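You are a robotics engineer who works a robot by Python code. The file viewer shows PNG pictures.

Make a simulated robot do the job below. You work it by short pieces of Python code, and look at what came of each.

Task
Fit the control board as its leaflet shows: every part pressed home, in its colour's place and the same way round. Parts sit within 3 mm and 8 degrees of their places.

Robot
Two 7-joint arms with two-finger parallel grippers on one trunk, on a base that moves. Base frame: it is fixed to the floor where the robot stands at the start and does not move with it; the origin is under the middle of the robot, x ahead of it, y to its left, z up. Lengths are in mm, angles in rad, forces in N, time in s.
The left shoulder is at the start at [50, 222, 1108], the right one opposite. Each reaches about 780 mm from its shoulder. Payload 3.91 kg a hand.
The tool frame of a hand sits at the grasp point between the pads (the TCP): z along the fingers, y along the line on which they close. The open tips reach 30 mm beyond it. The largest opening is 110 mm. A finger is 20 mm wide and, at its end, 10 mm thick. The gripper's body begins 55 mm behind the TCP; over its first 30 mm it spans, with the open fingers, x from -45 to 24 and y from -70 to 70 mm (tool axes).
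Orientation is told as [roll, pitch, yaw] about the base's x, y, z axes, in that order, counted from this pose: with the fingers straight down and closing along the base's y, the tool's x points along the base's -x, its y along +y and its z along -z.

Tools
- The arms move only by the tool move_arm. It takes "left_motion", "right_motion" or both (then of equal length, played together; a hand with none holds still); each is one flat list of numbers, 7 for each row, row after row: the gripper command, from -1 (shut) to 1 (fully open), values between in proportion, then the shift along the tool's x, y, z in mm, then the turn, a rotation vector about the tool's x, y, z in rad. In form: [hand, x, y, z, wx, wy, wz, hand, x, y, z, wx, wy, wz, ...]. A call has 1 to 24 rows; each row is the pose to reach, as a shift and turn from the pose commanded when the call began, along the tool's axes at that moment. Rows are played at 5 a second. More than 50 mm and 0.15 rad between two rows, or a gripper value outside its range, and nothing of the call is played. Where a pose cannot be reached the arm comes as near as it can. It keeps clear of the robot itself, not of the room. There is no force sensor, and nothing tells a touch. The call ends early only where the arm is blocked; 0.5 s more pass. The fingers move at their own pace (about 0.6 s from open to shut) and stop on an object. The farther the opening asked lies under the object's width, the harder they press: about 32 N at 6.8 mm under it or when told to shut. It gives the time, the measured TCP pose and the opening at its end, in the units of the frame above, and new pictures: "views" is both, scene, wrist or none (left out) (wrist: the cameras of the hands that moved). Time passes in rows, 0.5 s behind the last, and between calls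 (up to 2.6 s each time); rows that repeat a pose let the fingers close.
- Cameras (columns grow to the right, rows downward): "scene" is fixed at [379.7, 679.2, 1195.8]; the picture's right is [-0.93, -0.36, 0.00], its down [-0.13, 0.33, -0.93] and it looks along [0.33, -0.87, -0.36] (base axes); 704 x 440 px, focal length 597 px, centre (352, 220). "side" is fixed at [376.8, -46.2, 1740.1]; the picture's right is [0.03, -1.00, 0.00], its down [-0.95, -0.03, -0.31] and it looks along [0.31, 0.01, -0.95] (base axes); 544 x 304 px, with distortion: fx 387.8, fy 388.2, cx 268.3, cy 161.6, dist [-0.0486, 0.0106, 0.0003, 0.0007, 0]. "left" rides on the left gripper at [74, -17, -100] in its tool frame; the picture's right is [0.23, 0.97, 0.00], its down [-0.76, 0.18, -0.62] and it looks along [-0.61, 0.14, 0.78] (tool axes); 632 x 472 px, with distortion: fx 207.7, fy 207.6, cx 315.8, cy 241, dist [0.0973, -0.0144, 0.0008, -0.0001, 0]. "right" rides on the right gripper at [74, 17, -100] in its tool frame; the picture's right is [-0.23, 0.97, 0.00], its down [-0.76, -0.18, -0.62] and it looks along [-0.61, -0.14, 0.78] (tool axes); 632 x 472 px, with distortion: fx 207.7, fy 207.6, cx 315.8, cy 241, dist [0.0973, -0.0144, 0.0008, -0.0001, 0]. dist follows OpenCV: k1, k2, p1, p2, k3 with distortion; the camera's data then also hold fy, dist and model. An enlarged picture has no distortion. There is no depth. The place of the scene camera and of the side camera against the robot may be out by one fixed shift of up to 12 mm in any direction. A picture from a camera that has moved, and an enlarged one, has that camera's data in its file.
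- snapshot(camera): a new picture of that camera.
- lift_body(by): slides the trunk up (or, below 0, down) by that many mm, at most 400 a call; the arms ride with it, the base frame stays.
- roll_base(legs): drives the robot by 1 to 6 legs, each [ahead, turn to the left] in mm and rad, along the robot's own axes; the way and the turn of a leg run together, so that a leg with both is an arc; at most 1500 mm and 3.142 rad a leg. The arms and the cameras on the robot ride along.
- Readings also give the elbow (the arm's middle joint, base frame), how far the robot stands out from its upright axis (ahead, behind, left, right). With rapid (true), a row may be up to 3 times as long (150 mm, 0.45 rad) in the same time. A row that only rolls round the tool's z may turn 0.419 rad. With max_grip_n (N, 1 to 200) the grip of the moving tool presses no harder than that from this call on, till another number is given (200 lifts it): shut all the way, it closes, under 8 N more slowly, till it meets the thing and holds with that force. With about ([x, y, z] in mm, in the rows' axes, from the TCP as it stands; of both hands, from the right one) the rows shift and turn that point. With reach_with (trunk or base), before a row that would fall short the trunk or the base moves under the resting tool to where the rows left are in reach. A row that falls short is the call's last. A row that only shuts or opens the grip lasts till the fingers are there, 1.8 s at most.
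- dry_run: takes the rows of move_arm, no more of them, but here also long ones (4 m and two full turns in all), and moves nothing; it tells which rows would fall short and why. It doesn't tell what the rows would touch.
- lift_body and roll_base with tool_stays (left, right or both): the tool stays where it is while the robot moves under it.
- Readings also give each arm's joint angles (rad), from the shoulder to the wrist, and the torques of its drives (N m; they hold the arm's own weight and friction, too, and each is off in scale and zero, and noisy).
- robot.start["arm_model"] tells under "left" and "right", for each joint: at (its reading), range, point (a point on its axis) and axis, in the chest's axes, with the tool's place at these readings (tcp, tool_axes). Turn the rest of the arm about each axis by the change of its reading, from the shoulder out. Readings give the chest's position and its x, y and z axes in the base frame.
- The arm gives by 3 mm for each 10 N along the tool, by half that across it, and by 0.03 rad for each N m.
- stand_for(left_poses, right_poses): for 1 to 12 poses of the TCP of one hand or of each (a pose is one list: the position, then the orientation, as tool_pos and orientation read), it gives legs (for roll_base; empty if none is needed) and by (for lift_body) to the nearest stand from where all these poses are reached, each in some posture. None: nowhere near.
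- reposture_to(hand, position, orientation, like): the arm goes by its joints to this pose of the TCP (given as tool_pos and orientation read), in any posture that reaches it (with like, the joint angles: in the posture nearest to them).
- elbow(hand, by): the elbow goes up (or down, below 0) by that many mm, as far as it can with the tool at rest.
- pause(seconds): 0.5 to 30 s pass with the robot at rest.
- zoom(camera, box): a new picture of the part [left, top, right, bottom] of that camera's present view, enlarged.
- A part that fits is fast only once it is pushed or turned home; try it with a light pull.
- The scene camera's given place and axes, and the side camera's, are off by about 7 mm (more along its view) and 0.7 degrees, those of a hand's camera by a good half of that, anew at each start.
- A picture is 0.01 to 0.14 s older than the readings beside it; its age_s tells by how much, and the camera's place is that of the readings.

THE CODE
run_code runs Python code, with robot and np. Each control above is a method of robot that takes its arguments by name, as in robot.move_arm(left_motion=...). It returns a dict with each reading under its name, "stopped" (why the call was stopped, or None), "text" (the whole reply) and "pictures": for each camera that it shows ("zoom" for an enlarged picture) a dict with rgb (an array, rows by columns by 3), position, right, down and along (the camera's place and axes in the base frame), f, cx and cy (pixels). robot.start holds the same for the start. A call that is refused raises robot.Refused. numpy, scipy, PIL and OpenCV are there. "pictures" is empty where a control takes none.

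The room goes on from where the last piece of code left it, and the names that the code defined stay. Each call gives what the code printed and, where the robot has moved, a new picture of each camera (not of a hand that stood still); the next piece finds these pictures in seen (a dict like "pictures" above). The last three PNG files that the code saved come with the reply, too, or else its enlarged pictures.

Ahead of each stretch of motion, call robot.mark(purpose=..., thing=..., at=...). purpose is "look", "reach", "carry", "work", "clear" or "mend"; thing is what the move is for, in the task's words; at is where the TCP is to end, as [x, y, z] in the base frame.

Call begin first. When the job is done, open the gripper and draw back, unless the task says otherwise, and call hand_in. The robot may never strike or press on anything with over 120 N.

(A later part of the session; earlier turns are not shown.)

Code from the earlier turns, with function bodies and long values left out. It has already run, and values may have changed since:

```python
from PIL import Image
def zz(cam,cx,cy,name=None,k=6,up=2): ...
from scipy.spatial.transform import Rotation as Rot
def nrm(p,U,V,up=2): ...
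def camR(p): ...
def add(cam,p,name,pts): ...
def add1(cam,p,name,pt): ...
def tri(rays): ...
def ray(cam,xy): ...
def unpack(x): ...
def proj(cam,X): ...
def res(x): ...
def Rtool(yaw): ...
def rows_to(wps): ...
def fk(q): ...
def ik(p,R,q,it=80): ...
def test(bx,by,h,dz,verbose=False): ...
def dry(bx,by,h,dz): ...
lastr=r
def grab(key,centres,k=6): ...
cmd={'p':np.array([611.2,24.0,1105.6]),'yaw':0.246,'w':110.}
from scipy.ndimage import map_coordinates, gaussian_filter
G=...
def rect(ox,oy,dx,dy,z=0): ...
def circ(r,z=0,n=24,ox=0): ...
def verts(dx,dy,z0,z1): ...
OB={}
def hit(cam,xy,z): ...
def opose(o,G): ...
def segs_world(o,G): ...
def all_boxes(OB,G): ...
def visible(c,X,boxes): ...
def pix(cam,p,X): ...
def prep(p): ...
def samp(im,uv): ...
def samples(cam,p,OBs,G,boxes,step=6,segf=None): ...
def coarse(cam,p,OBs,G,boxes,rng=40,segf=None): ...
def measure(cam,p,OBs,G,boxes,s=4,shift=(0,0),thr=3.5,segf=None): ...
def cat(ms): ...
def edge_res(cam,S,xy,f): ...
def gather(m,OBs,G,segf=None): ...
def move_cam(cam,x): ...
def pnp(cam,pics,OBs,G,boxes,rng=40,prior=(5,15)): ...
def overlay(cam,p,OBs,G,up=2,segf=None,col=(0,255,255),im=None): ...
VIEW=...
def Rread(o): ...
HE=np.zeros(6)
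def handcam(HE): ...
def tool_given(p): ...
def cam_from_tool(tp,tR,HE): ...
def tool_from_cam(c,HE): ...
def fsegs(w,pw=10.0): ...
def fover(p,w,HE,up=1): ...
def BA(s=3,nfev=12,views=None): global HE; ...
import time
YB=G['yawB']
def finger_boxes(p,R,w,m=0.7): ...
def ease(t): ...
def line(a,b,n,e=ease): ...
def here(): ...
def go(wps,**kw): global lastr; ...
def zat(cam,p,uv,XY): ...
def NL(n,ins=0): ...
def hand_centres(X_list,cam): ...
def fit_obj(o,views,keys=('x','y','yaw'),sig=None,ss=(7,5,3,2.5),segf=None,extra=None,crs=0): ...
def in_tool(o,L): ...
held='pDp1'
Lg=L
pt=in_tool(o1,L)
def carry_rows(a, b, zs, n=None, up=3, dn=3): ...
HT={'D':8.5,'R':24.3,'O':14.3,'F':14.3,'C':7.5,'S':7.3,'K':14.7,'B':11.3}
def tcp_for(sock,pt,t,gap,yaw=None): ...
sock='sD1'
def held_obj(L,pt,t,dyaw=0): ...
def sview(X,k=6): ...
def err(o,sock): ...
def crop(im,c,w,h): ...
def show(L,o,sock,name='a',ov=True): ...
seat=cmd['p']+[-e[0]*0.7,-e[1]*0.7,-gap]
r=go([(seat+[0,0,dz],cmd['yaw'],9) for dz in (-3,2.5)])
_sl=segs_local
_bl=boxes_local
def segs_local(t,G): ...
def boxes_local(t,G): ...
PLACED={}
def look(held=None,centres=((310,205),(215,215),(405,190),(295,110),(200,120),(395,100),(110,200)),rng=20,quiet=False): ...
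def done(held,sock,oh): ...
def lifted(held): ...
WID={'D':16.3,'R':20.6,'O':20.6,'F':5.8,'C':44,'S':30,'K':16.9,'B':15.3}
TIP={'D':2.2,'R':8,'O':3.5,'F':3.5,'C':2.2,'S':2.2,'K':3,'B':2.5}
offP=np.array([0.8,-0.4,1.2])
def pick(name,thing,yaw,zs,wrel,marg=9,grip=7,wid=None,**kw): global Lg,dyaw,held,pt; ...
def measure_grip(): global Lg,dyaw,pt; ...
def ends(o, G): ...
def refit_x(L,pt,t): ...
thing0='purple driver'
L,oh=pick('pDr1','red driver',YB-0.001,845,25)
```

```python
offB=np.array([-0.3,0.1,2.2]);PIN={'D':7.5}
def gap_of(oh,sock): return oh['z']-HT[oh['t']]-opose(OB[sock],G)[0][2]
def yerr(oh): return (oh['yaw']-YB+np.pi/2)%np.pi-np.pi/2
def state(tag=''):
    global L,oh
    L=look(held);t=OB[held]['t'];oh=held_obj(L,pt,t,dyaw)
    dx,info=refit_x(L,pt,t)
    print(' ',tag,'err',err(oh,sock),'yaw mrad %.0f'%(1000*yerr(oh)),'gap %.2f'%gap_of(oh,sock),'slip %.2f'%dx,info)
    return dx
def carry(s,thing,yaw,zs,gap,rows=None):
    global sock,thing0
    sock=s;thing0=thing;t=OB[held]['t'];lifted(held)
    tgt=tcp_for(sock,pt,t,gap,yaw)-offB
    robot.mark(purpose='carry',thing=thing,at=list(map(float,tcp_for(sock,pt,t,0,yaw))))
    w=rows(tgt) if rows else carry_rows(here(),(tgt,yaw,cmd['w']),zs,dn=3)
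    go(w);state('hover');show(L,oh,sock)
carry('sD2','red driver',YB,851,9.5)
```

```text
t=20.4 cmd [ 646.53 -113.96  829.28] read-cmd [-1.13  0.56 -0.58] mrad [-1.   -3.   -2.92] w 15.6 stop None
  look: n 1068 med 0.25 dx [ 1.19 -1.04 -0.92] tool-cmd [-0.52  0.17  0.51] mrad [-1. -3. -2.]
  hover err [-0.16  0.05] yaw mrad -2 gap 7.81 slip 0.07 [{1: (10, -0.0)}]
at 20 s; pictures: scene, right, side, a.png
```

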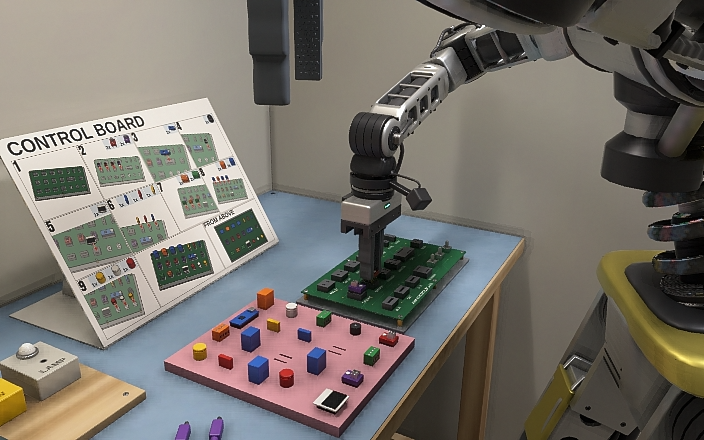

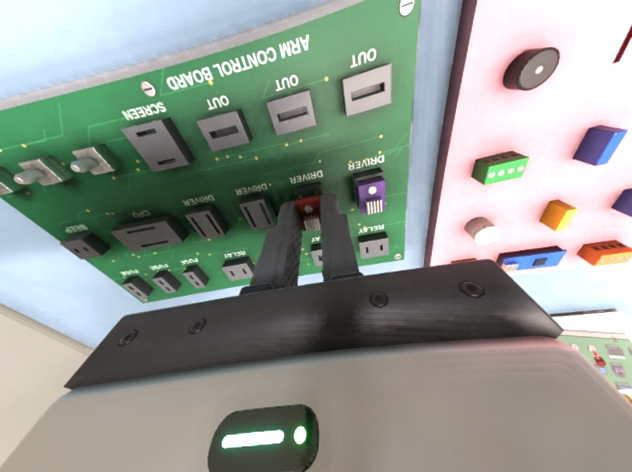

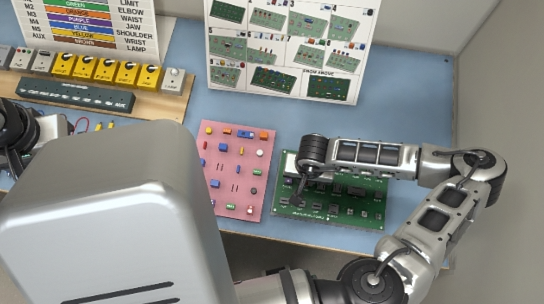

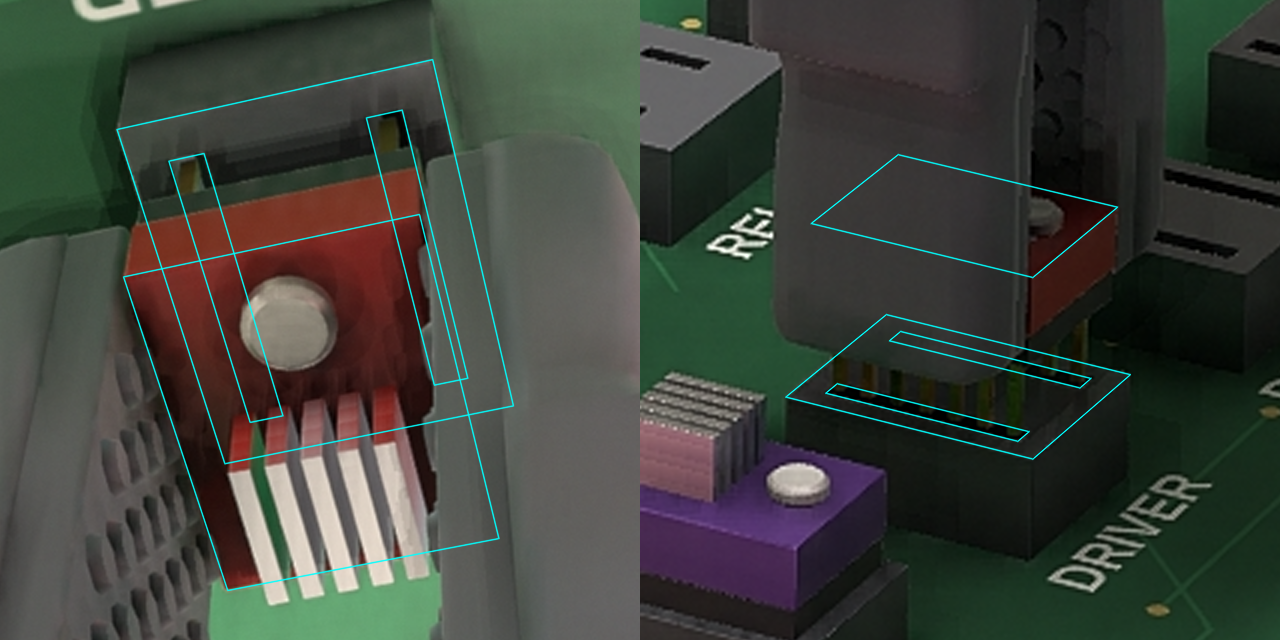

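```python
offB=np.array([-0.4,0.1,1.0])
def insert(press=11.5,pull=3.0,enter=1.5):
    global seat
    e=err(oh,sock);gap=gap_of(oh,sock);yw=cmd['yaw']-(yerr(oh) if abs(yerr(oh))>0.004 and oh['t']!='K' else 0);wd=cmd['w']
    seat=cmd['p']+[-e[0],-e[1],-gap]
    zs=[gap-0.5] if np.abs(e).max()>0.35 else []
    zs+=[gap-2.2,(gap-2.2+enter)/2,enter]
    go([(seat+[0,0,z],yw,wd) for z in zs]);state('entered')
    if gap_of(oh,sock)>enter+2.0: show(L,oh,sock);print('NOT ENTERED');return False
    return home(press,pull)
def home(press=11.5,pull=3.0):
    yw=cmd['yaw'];wd=cmd['w']
    robot.mark(purpose='work',thing=thing0,at=list(map(float,tcp_for(sock,pt,oh['t'],0,yw))))
    go([(seat+[0,0,z],yw,wd) for z in (-press*0.4,-press*0.8,-press,-press,-press,-press*0.3,pull)])
    state('pulled');show(L,oh,None)
    return gap_of(oh,sock)<0.5
print(insert())
```

```text
t=21.2 cmd [ 646.69 -114.01  822.97] read-cmd [-0.09 -0.59  4.13] mrad [-2.   -1.   -3.92] w 15.6 stop None
  look: n 1044 med 0.26 dx [-0.29  0.27  0.96] tool-cmd [-0.07  0.23  4.96] mrad [-3. -1. -2.]
  entered err [0.42 0.01] yaw mrad -2 gap 5.95 slip 0.07 [{1: (11, -0.0)}]
NOT ENTERED
False
at 21 s; pictures: scene, side, a.png
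```

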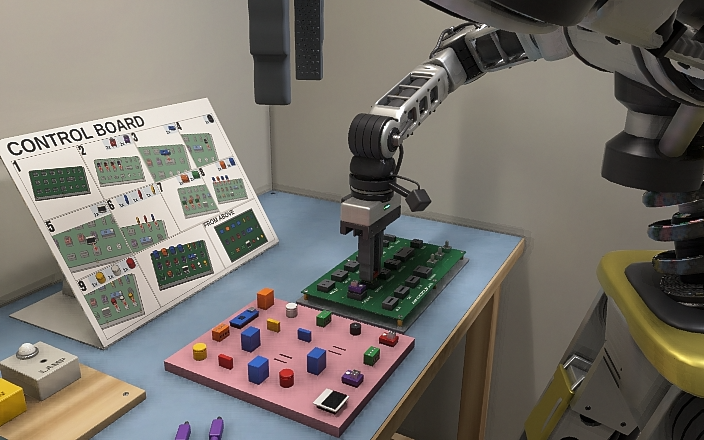

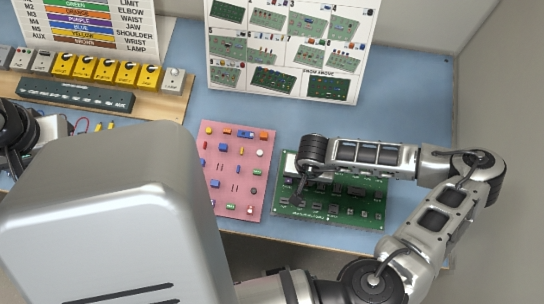

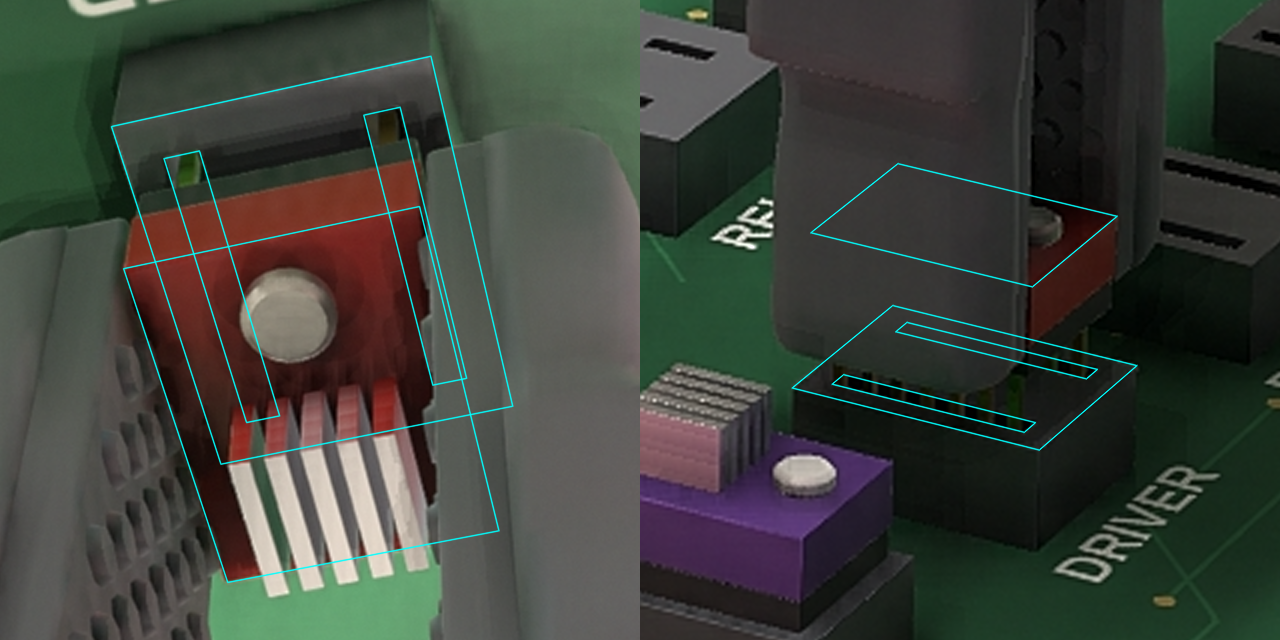

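```python
def bright(im,g=0.55): return (255*(im/255.)**g).astype(np.uint8)
X=np.array([oh['x'],oh['y'],791.]);S=sview(X);sc=VIEW['scene']['cam']
def pins(o,G,Lp=7.5):
    p,R=opose(o,G);return np.array([[[x,y,-8.5],[x,y,-8.5-Lp]] for x in (-8,8) for y in (-6,6)])@R.T+p
a=crop(bright(overlay(sc,S,{},G,6)),6*pix(sc,S,X),800,500)
b=crop(overlay(sc,dict(S,rgb=bright(S['rgb'])),{'o':oh},G,6,segf=pins),6*pix(sc,S,X),800,500)
X2=np.array([oh['x']-9,oh['y']+1,791.]);p=L['ps'][0]
c=crop(bright(overlay(L['c'],p,{},G,4)),4*pix(L['c'],p,X2),800,500)
d=crop(overlay(L['c'],dict(p,rgb=bright(p['rgb'])),{'o':oh},G,4,segf=pins),4*pix(L['c'],p,X2),800,500)
Image.fromarray(np.vstack([np.hstack([a,b]),np.hstack([c,d])])).save('a.png')
```

```text
at 21 s; pictures: a.png
```

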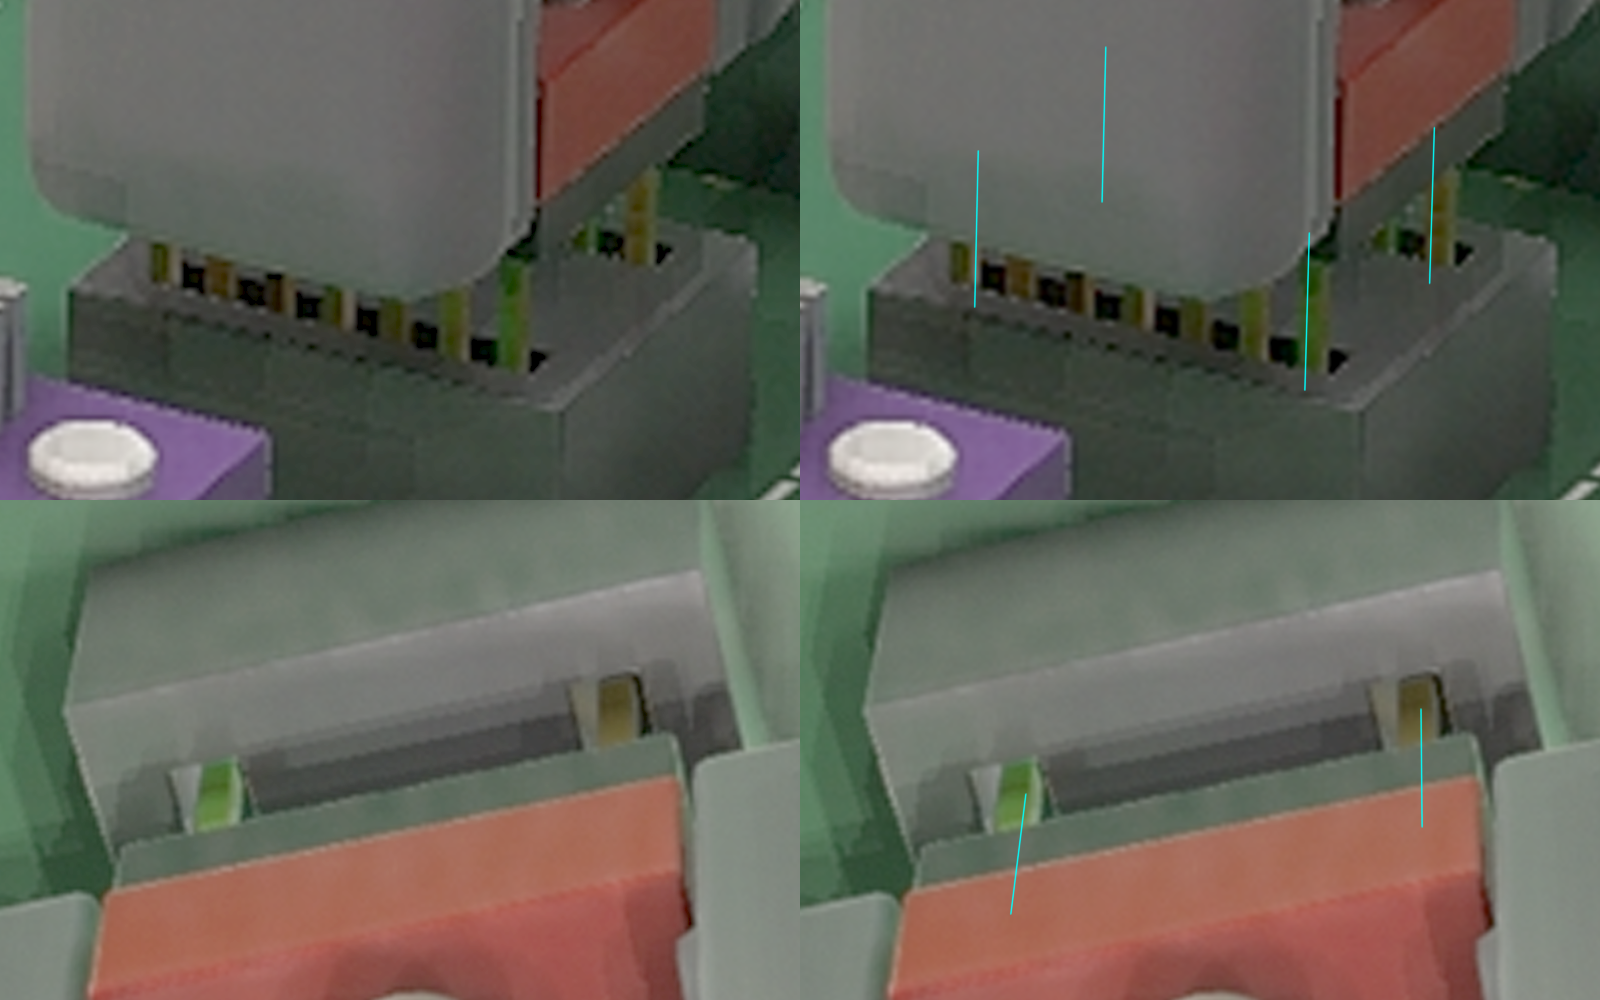

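```python
print(home())
```

```text
t=22.9 cmd [ 646.69 -114.01  824.47] read-cmd [-0.79 -0.59 -3.57] mrad [3.   2.   0.08] w 15.6 stop None
  look: n 946 med 0.25 dx [-0.3  -0.84 -1.51] tool-cmd [-0.15  0.07 -2.37] mrad [ 1. -1. -2.]
  pulled err [ 0.32 -0.06] yaw mrad -2 gap 0.12 slip -0.00 [{1: (13, -0.0)}]
True
at 23 s; pictures: scene, right, side, a.png
```

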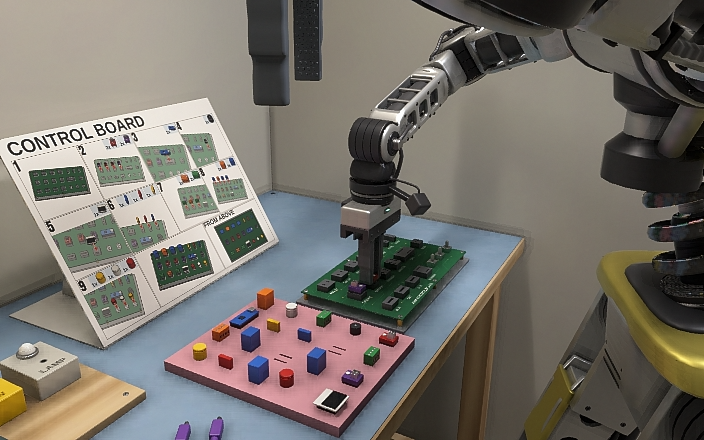

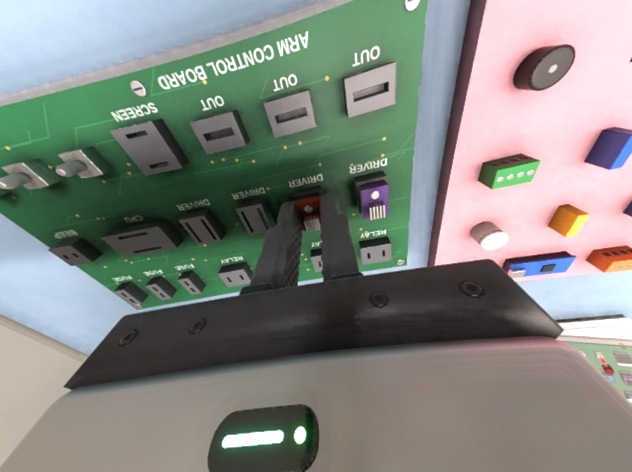

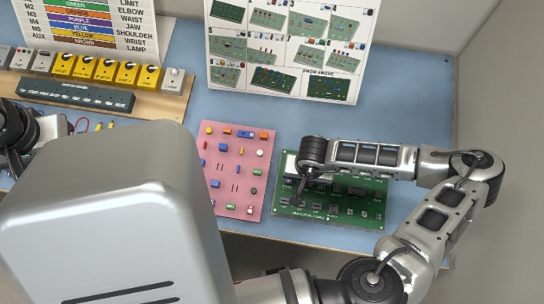

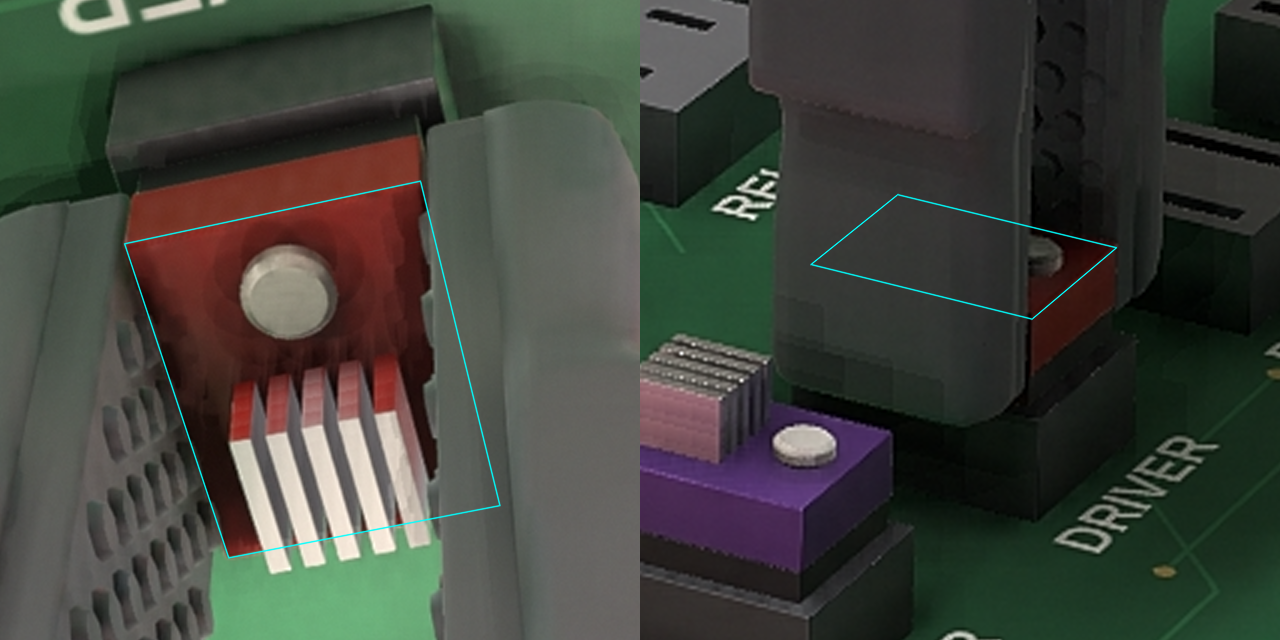

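```python
offP=np.array([0.6,-0.5,0.7])
def release(wrel,zs):
    done(held,sock,oh)
    p=cmd['p']+[0,0,-2.5];yw=cmd['yaw'];top=np.r_[p[:2],zs]
    robot.mark(purpose='clear',thing=thing0,at=list(map(float,top)))
    go([(p,yw,wrel),(p+(top-p)*0.3,yw,wrel),(top,yw,wrel)])
def pick(name,thing,yaw,zs,marg=9,grip=7,wid=None,**kw):
    global held
    o=OB[name];t=o['t'];wd=wid or WID[t];wo=wd+marg
    tgt=np.array([o['x'],o['y'],G['zpad']+TIP[t]+30])-offP
    robot.mark(purpose='reach',thing=thing,at=list(map(float,tgt)))
    w=carry_rows(here(),(tgt,yaw,wo),zs,up=0,dn=4)+[(tgt,yaw,wo),(tgt,yaw,max(wd-grip,0))]
    go(w,**kw);held=name
    L,oh=measure_grip();print('  refit',refit_x(L,pt,t))
    Image.fromarray(crop(overlay(L['c'],L['ps'][0],{'o':oh},G,2),(610,500),560,560)).save('a.png')
def turn_rows(yaw,zs):
    def f(tgt):
        a=here();n=22;out=[(a[0]+[0,0,10],a[1],a[2])]
        for i in range(1,n+1):
            t=i/n;s=ease(np.clip((t-0.15)/0.65,0,1));p=a[0]+(tgt-a[0])*s
            p[2]=min(a[0][2]+10+(zs-a[0][2]-10)*min(1,t/0.15), tgt[2]+3+(zs-tgt[2]-3)*ease(np.clip((1-t)/0.25,0,1)))
            out.append((p,a[1]+(yaw-a[1])*t,a[2]))
        return out+[(tgt,yaw,a[2])]
    return f
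release(25,846)
pick('pDr2','second red driver',YB,846)
w=turn_rows(YB-np.pi,853)(tcp_for('sD3',pt,'D',11,YB-np.pi)-offB)
print(robot.dry_run(right_motion=rows_to(w))['text'],dyaw)
```

```text
t=23.9 cmd [ 646.69 -114.01  846.  ] read-cmd [-1.49 -0.69  0.7 ] mrad [4.   2.   0.08] w 25.0 stop None
t=26.7 cmd [572.42  23.27 806.5 ] read-cmd [ 0.08 -0.07 -0.7 ] mrad [3.   2.   0.08] w 15.7 stop None
  look: n 80 med 0.50 dx [-0.32  0.18 -1.35] tool-cmd [ 0.88 -0.52 -0.93] mrad [  0. -12.   0.]
  map part in tool [ 0.54 -0.07 22.11]
  refit (np.float64(-0.17790376309646488), [{0: (11, 0.5), 1: (10, 0.1)}])
every row is in reach 3.141592653589793
at 27 s; pictures: scene, right, side, a.png
```

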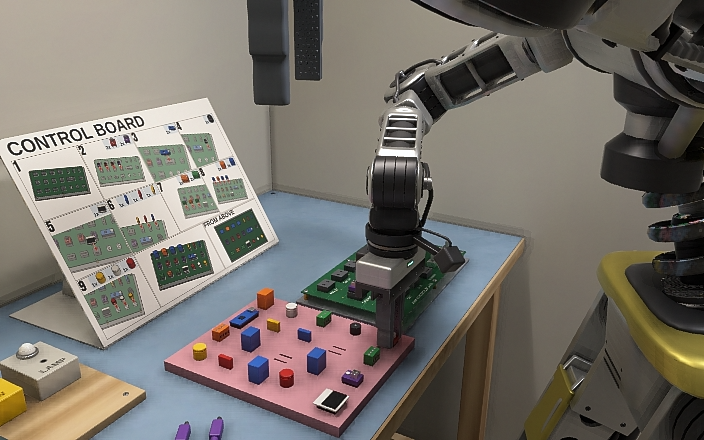

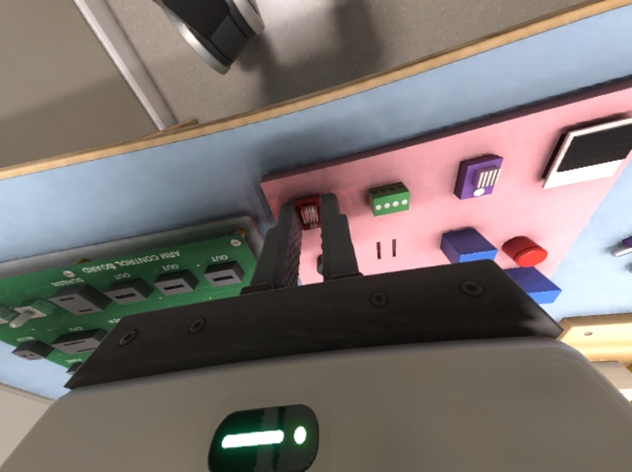

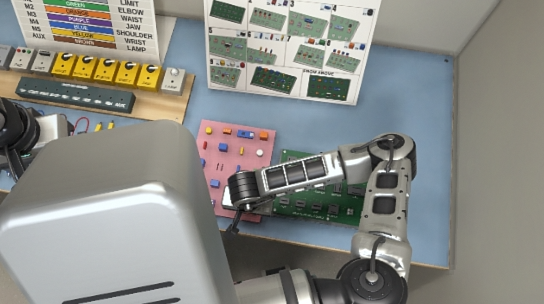

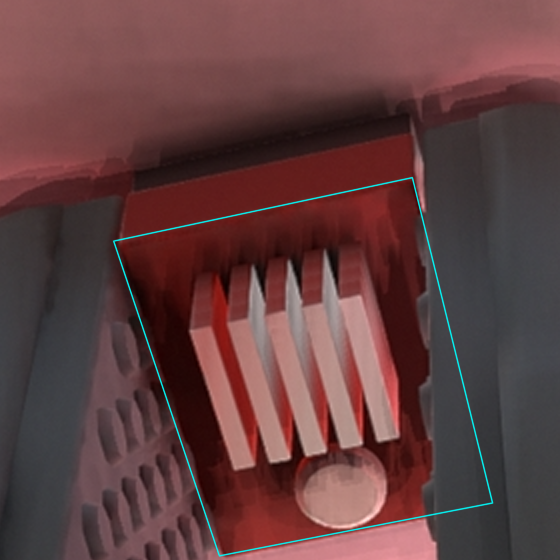

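```python
def look(held=None,rng=20,nwin=6):
    p0=zz('right',310,205,None,k=6);tg=tool_given(p0);st={n:o for n,o in OB.items() if n!=held}
    fb=finger_boxes(*tg,lastr['right_width'],1.5)
    if held:
        t=OB[held]['t'];fb.append((tg[0]+tg[1]@[0,0,31-HT[t]/2],tg[1],np.array([G.get(t+'x',17)/2+2,lastr['right_width']/2+1,HT[t]/2+5])))
    c0=cam_from_tool(*tg,HE);bx=all_boxes(st,G)+all_boxes(PLACED,G)+fb
    X=np.vstack([segs_world(o,G).mean(1)[::(6 if o['t'] in 'KB' else 1)] for o in st.values()])
    X=X[(((X-c0[0])@c0[1])[:,2]>30)];X=X[visible(c0[0],X,bx)]
    q=(X-c0[0])@c0[1];X=X[np.linalg.norm(q[:,:2]/q[:,2:],axis=1)<1.25]
    U=np.array(hand_centres(X,c0));wt=(150/np.linalg.norm(X-c0[0],axis=1))**2
    ps=[p0];wt[(np.abs(U-[310,205])<[48,35]).all(1)]=0
    gx,gy=np.meshgrid(np.arange(70,565,12),np.arange(53,300,12));Cn=np.c_[gx.ravel(),gy.ravel()]
    for k in range(nwin):
        ins=(np.abs(U[None]-Cn[:,None])<[60,43]).all(2);s=ins@wt;j=s.argmax()
        if s[j]<=0: break
        ps.append(zz('right',*map(float,Cn[j]),None,k=4.5));wt[ins[j]]=0
    c,x,e,n=pnp(c0,ps,st,G,bx,rng=rng,prior=(2,3))
    if e>0.4 or np.abs(x[:3]).max()>2.5 or np.abs(x[3:]).max()>5:
        c2,x2,e2,n2=pnp(c0,ps,st,G,bx,rng=0,prior=(2,3))
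        if e2<e: c,x,e,n=c2,x2,e2,n2
    tp,tR=tool_from_cam(c,HE);rv=Rot.from_matrix(tR@Rtool(cmd['yaw']).T).as_rotvec()
    print('  look: n',n,'med %.2f'%e,'dx',x[:3],'tool-cmd',tp-cmd['p'],'mrad',(rv*1000).round(0))
    return dict(c=c,ps=ps,tp=tp,tR=tR,rv=rv,st=st,e=e,n=n,x=x)
L,oh=measure_grip();print('  refit',refit_x(L,pt,'D'))
show(L,oh,None)
```

```text
look: n 705 med 0.26 dx [ 0.81 -0.24  0.79] tool-cmd [ 0.36 -0.95  0.06] mrad [ 2.  4. -2.]
  map part in tool [-0.28  0.45 23.1 ]
  refit (np.float64(0.0782324782428083), [{0: (10, 0.5), 1: (10, 0.1)}])
at 27 s; pictures: a.png
```

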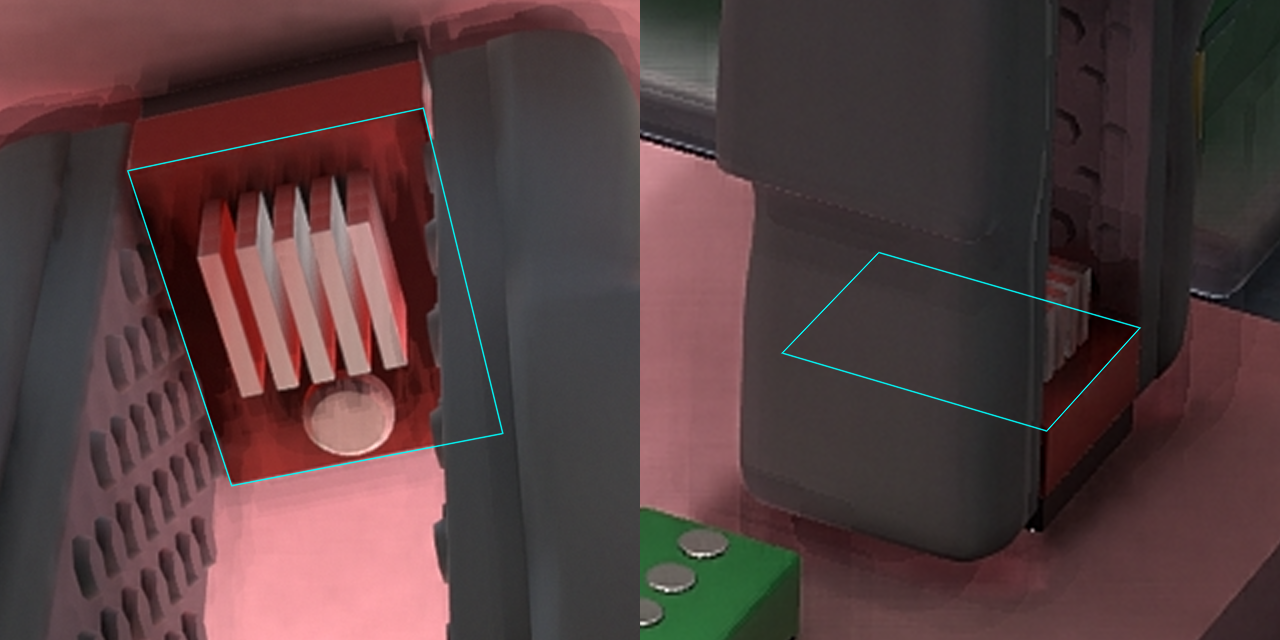

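```python
carry('sD3','second red driver',YB-np.pi,853,11,rows=turn_rows(YB-np.pi,853))
```

```text
t=32.0 cmd [ 641.32 -155.62  832.12] read-cmd [0.98 1.12 0.08] mrad [-3.    2.    3.49] w 15.7 stop None
  look: n 903 med 0.42 dx [-0.77  1.31  0.79] tool-cmd [0.9  1.96 1.59] mrad [-0. -5.  6.]
  hover err [1.42 1.86] yaw mrad 6 gap 11.59 slip -0.18 [{0: (14, 0.1), 1: (10, 2.1)}]
at 32 s; pictures: scene, right, side, a.png
```

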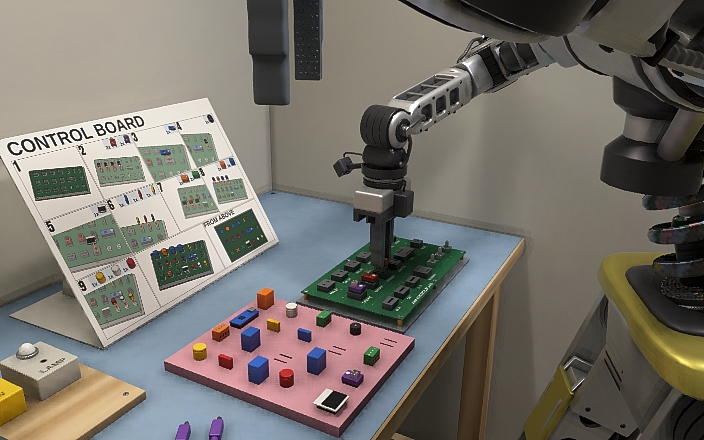

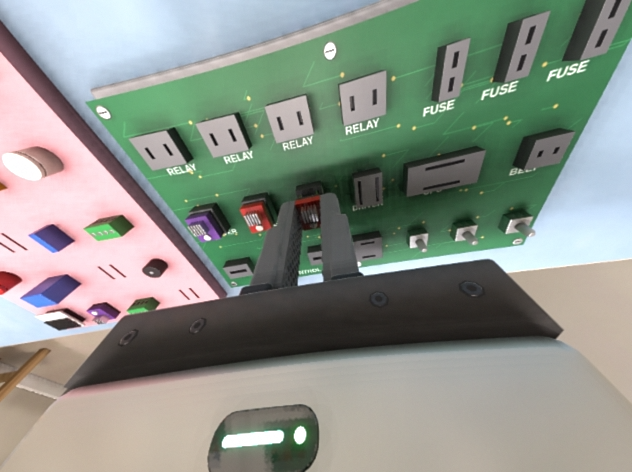

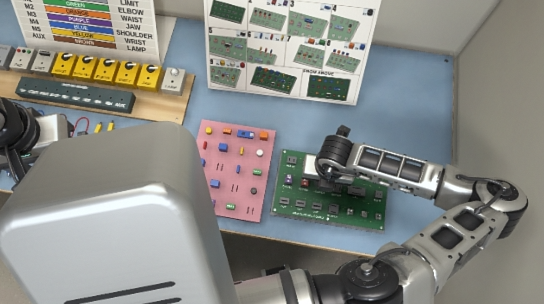

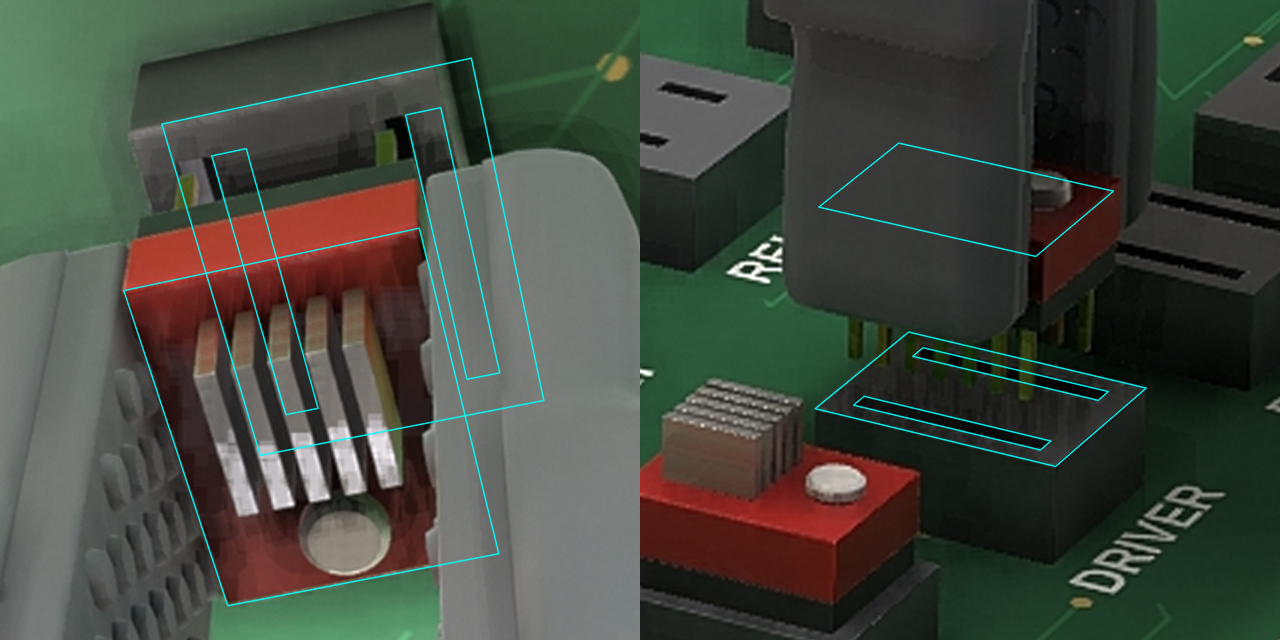

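```python
def pnp2(c0,ps,st,bx,rg=4.0):
    d=np.arange(-rg,rg+0.01,0.4);D=np.stack(np.meshgrid(d,d,np.arange(-3,3.01,0.5),indexing='ij'),-1).reshape(-1,3);sc=np.zeros(len(D))
    for p in ps:
        s=samples(c0,p,st,G,bx,step=12)
        if s is None or len(s[0])==0: continue
        N,I,U,Tn=s;S=gather((N,I),st,G);Z=((S.mean(1)-c0[0])@c0[1])[:,2]
        xy=(U-[p['cx']-0.5,p['cy']-0.5])/p['f'];Xc=np.c_[xy*Z[:,None],Z]
        im=gaussian_filter(np.sqrt(prep(p))*16,(1.5,1.5,0));gy,gx=np.gradient(im,axis=(0,1));H,W=im.shape[:2]
        Dc=D@c0[1]
        for xc,t in zip(Xc,Tn):
            q=xc-Dc;u=np.clip(np.round(q[:,0]/q[:,2]*p['f']+p['cx']-0.5).astype(int),0,W-1);v=np.clip(np.round(q[:,1]/q[:,2]*p['f']+p['cy']-0.5).astype(int),0,H-1)
            sc+=np.sqrt(np.linalg.norm(gx[v,u]*(-t[1])+gy[v,u]*t[0],axis=-1))
    best=None;s_=sc.copy()
    for k in range(3):
        j=s_.argmax();s_[np.linalg.norm((D-D[j])*[1,1,0.4],axis=1)<1.2]=0
        c1=(c0[0]+D[j],c0[1]);c,x,e,n=pnp(c1,ps,st,G,bx,rng=0,prior=(2,3));x=x.copy();x[:3]+=D[j]
        m=cat([measure(c,p,st,G,bx,3) for p in ps]);inl=(np.abs(edge_res(c,gather(m,st,G),m[2],m[3]))<0.8).sum()
        if best is None or inl>best[0]: best=(inl,c,x,e,n)
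    return best[1:]
def look(held=None,nwin=6):
    p0=zz('right',310,205,None,k=6);tg=tool_given(p0);st={n:o for n,o in OB.items() if n!=held}
    fb=finger_boxes(*tg,lastr['right_width'],1.5)
    if held:
        t=OB[held]['t'];fb.append((tg[0]+tg[1]@[0,0,31-HT[t]/2],tg[1],np.array([G.get(t+'x',17)/2+2,lastr['right_width']/2+1,HT[t]/2+5])))
    c0=cam_from_tool(*tg,HE);bx=all_boxes(st,G)+all_boxes(PLACED,G)+fb
    X=np.vstack([segs_world(o,G).mean(1)[::(6 if o['t'] in 'KB' else 1)] for o in st.values()])
    X=X[(((X-c0[0])@c0[1])[:,2]>30)];X=X[visible(c0[0],X,bx)]
    q=(X-c0[0])@c0[1];X=X[np.linalg.norm(q[:,:2]/q[:,2:],axis=1)<1.25]
    U=np.array(hand_centres(X,c0));wt=(150/np.linalg.norm(X-c0[0],axis=1))**2
    ps=[p0];wt[(np.abs(U-[310,205])<[48,35]).all(1)]=0
    gx,gy=np.meshgrid(np.arange(70,565,12),np.arange(53,300,12));Cn=np.c_[gx.ravel(),gy.ravel()]
    for k in range(nwin):
        ins=(np.abs(U[None]-Cn[:,None])<[60,43]).all(2);s=ins@wt;j=s.argmax()
        if s[j]<=0: break
        ps.append(zz('right',*map(float,Cn[j]),None,k=4.5));wt[ins[j]]=0
    c,x,e,n=pnp2(c0,ps,st,bx)
    tp,tR=tool_from_cam(c,HE);rv=Rot.from_matrix(tR@Rtool(cmd['yaw']).T).as_rotvec()
    print('  look: n',n,'med %.2f'%e,'dx',x[:3],'tool-cmd',tp-cmd['p'],'mrad',(rv*1000).round(0))
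    return dict(c=c,ps=ps,tp=tp,tR=tR,rv=rv,st=st,e=e,n=n,x=x)
t0=time.time();state('hover');show(L,oh,sock);print(time.time()-t0)
```

```text
look: n 1507 med 0.44 dx [-0.92 -1.47  0.86] tool-cmd [ 0.75 -0.35  1.81] mrad [ 3. -4.  5.]
  hover err [ 1.26 -0.37] yaw mrad 5 gap 11.80 slip -0.17 [{0: (14, 0.2), 1: (10, 1.9)}]
7.765503883361816
at 32 s; pictures: a.png
```

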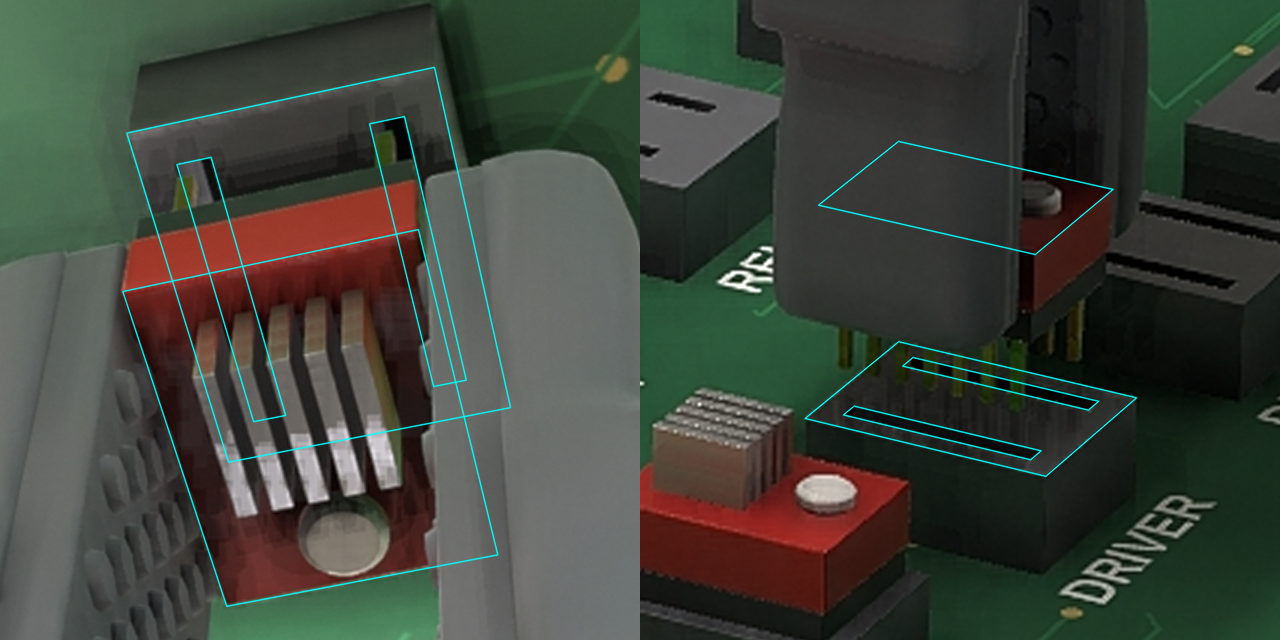

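```python
def insert(press=11.5,pull=3.0,enter=2.0,tol=0.6):
    global seat
    Lp=PIN[oh['t']];wd=cmd['w']
    for k in range(2):
        e=err(oh,sock)+[0.1,0];gap=gap_of(oh,sock);yw=cmd['yaw']-(yerr(oh) if abs(yerr(oh))>0.004 and oh['t']!='K' else 0)
        seat=cmd['p']+[-e[0],-e[1],-gap]
        if np.abs(e).max()<tol or k==1: break
        g2=min(gap,Lp+1.0);go([(seat+[0,0,(gap+g2)/2],yw,wd),(seat+[0,0,g2],yw,wd)]);state('lined up')
    if np.abs(e).max()>tol+0.2: show(L,oh,sock);print('STILL OFF');return False
    zs=[(gap+Lp)/2] if gap>Lp+1.2 or np.abs(e).max()>0.35 else []
    zs+=[Lp-1.5,(Lp-1.5+enter)/2,enter]
    go([(seat+[0,0,z],yw,wd) for z in zs]);state('entered')
    if gap_of(oh,sock)>Lp-0.9: show(L,oh,sock);print('NOT ENTERED');return False
    return home(press,pull)
print(insert())
```

```text
t=32.7 cmd [ 639.96 -155.25  828.82] read-cmd [ 0.64 -0.45  1.88] mrad [-1.    1.   -0.95] w 15.7 stop None
  look: n 1375 med 0.40 dx [-1.28 -0.51  0.95] tool-cmd [ 0.27 -0.22  1.77] mrad [ 2. -5. -2.]
  lined up err [-0.58  0.1 ] yaw mrad -7 gap 8.46 slip -0.17 [{0: (14, 0.3), 1: (10, 1.3)}]
t=33.8 cmd [ 640.44 -155.34  822.36] read-cmd [-0.04  0.54  3.04] mrad [0.   5.   2.33] w 15.7 stop None
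  look: n 1397 med 0.38 dx [ 0.17 -0.26  1.16] tool-cmd [ 0.04 -0.19  4.57] mrad [ 1. -6.  1.]
  entered err [-0.28  0.  ] yaw mrad 3 gap 4.80 slip -0.17 [{0: (13, 0.2), 1: (10, 1.2)}]
t=35.5 cmd [ 640.44 -155.34  823.36] read-cmd [ 1.26 -0.36 -2.36] mrad [-1.    7.    3.33] w 15.7 stop None
  look: n 1390 med 0.38 dx [-0.31 -0.84 -0.01] tool-cmd [ 0.28 -0.15 -1.99] mrad [-1. -9.  2.]
  pulled err [0.   0.01] yaw mrad 4 gap -0.76 slip -0.32 [{0: (5, 0.1), 1: (7, -2.0)}]
True
at 36 s; pictures: scene, right, side, a.png
```

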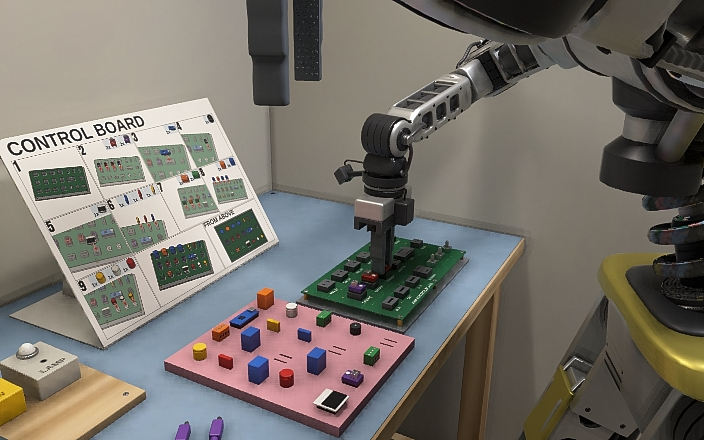

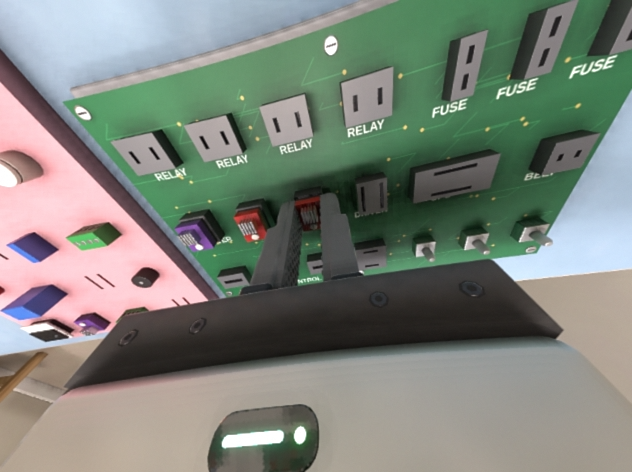

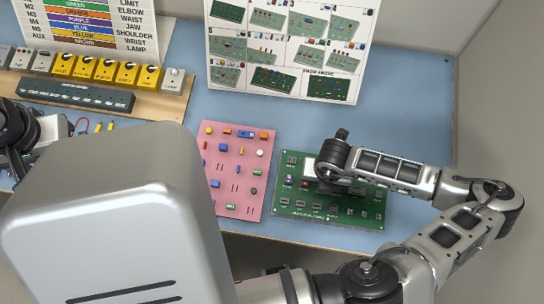

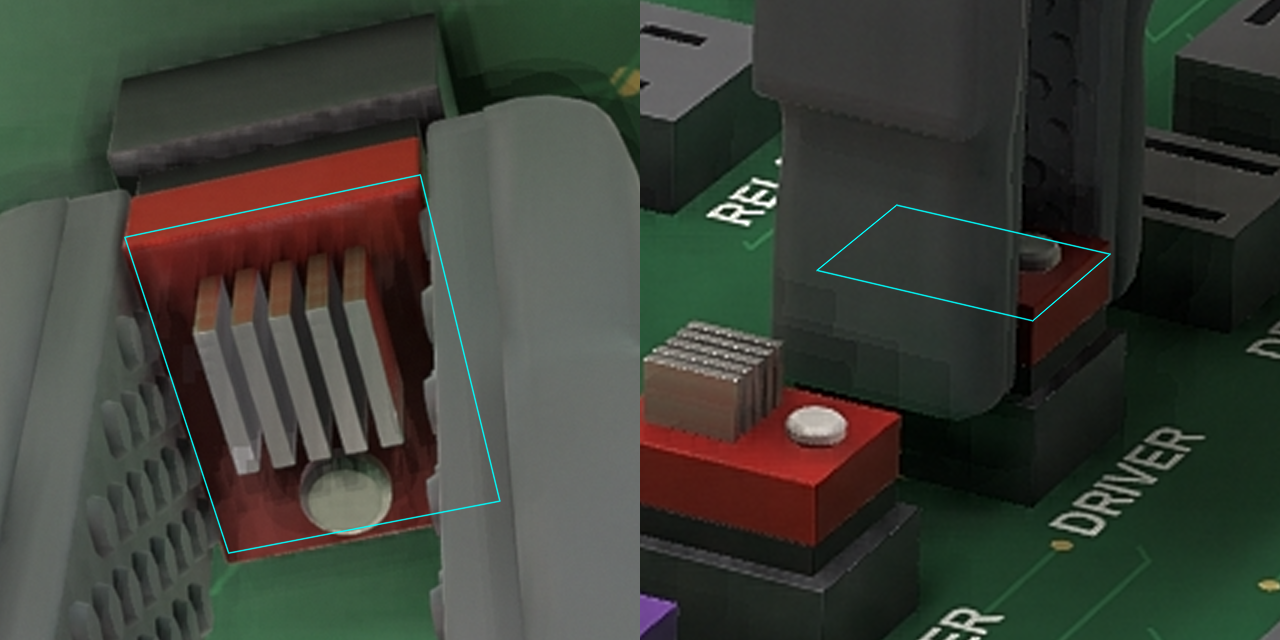

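```python
def verify(name,hand=True,pic=True):
    o=dict(PLACED[name]);s=OB[o['sock']];t=o['t'];o.update(x=s['x'],y=s['y'],z=opose(s,G)[0][2]+HT[t],yaw=YB if t!='D' else YB)
    S=sview([o['x'],o['y'],o['z']-4]);sc=VIEW['scene']['cam']
    others=all_boxes({n:q for n,q in PLACED.items() if n!=name},G)
    views=[(sc,S,others+finger_boxes(cmd['p'],Rtool(cmd['yaw']),lastr['right_width'],2))]
    if hand:
        Lh=look(None);views.append((Lh['c'],Lh['ps'][0] if hand==True else zz('right',*hand_centres([[o['x'],o['y'],o['z']]],Lh['c'])[0]),finger_boxes(Lh['tp'],Lh['tR'],lastr['right_width'],1)))
    o2,info=fit_obj(o,views,keys=('x','y','z')+(() if t in 'KB' else ('yaw',)),sig=dict(x=0.5,y=0.5,z=2,yaw=1),ss=(5,4,3,2.5))
    o2['sock']=o['sock'];PLACED[name]=o2
    print('VERIFY',name,o['sock'],'err',err(o2,o['sock']),'gap %.2f'%gap_of(o2,o['sock']),'yaw %.1f deg'%np.degrees(yerr(o2)),info)
    X=np.array([o['x'],o['y'],o['z']-6])
    return crop(overlay(sc,dict(S,rgb=bright(S['rgb'],0.75)),{'o':o2},G,3),3*pix(sc,S,X),480,420)
release(25,846)
ims=[verify('pDr2'),verify('pDr1',False),verify('pDp1',False)]
Image.fromarray(np.hstack(ims[::-1])).save('a.png')
```

```text
t=36.5 cmd [ 640.44 -155.34  846.  ] read-cmd [ 1.16  0.84 -0.2 ] mrad [4.   1.   1.33] w 24.5 stop None
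  look: n 1631 med 0.39 dx [-0.2  -0.24 -0.54] tool-cmd [0.58 0.46 0.34] mrad [-1. -1.  1.]
VERIFY pDr2 sD3 err [-0.08 -0.  ] gap 0.64 yaw 0.4 deg [{0: (2, 0.6), 1: (6, -0.2), 2: (5, 0.9), 3: (12, -1.0)}, {0: (14, 0.5), 1: (12, -0.1), 2: (14, 0.1), 3: (14, -0.1)}]
VERIFY pDr1 sD2 err [0.39 0.05] gap 0.56 yaw 0.1 deg [{0: (3, 0.0), 1: (6, -0.4), 2: (6, 0.1), 3: (12, -0.2)}]
VERIFY pDp1 sD1 err [0.39 0.07] gap 0.38 yaw 0.2 deg [{0: (3, -0.0), 1: (6, -0.7), 2: (6, 0.0), 3: (13, -0.2)}]
at 37 s; pictures: scene, right, side, a.png
```

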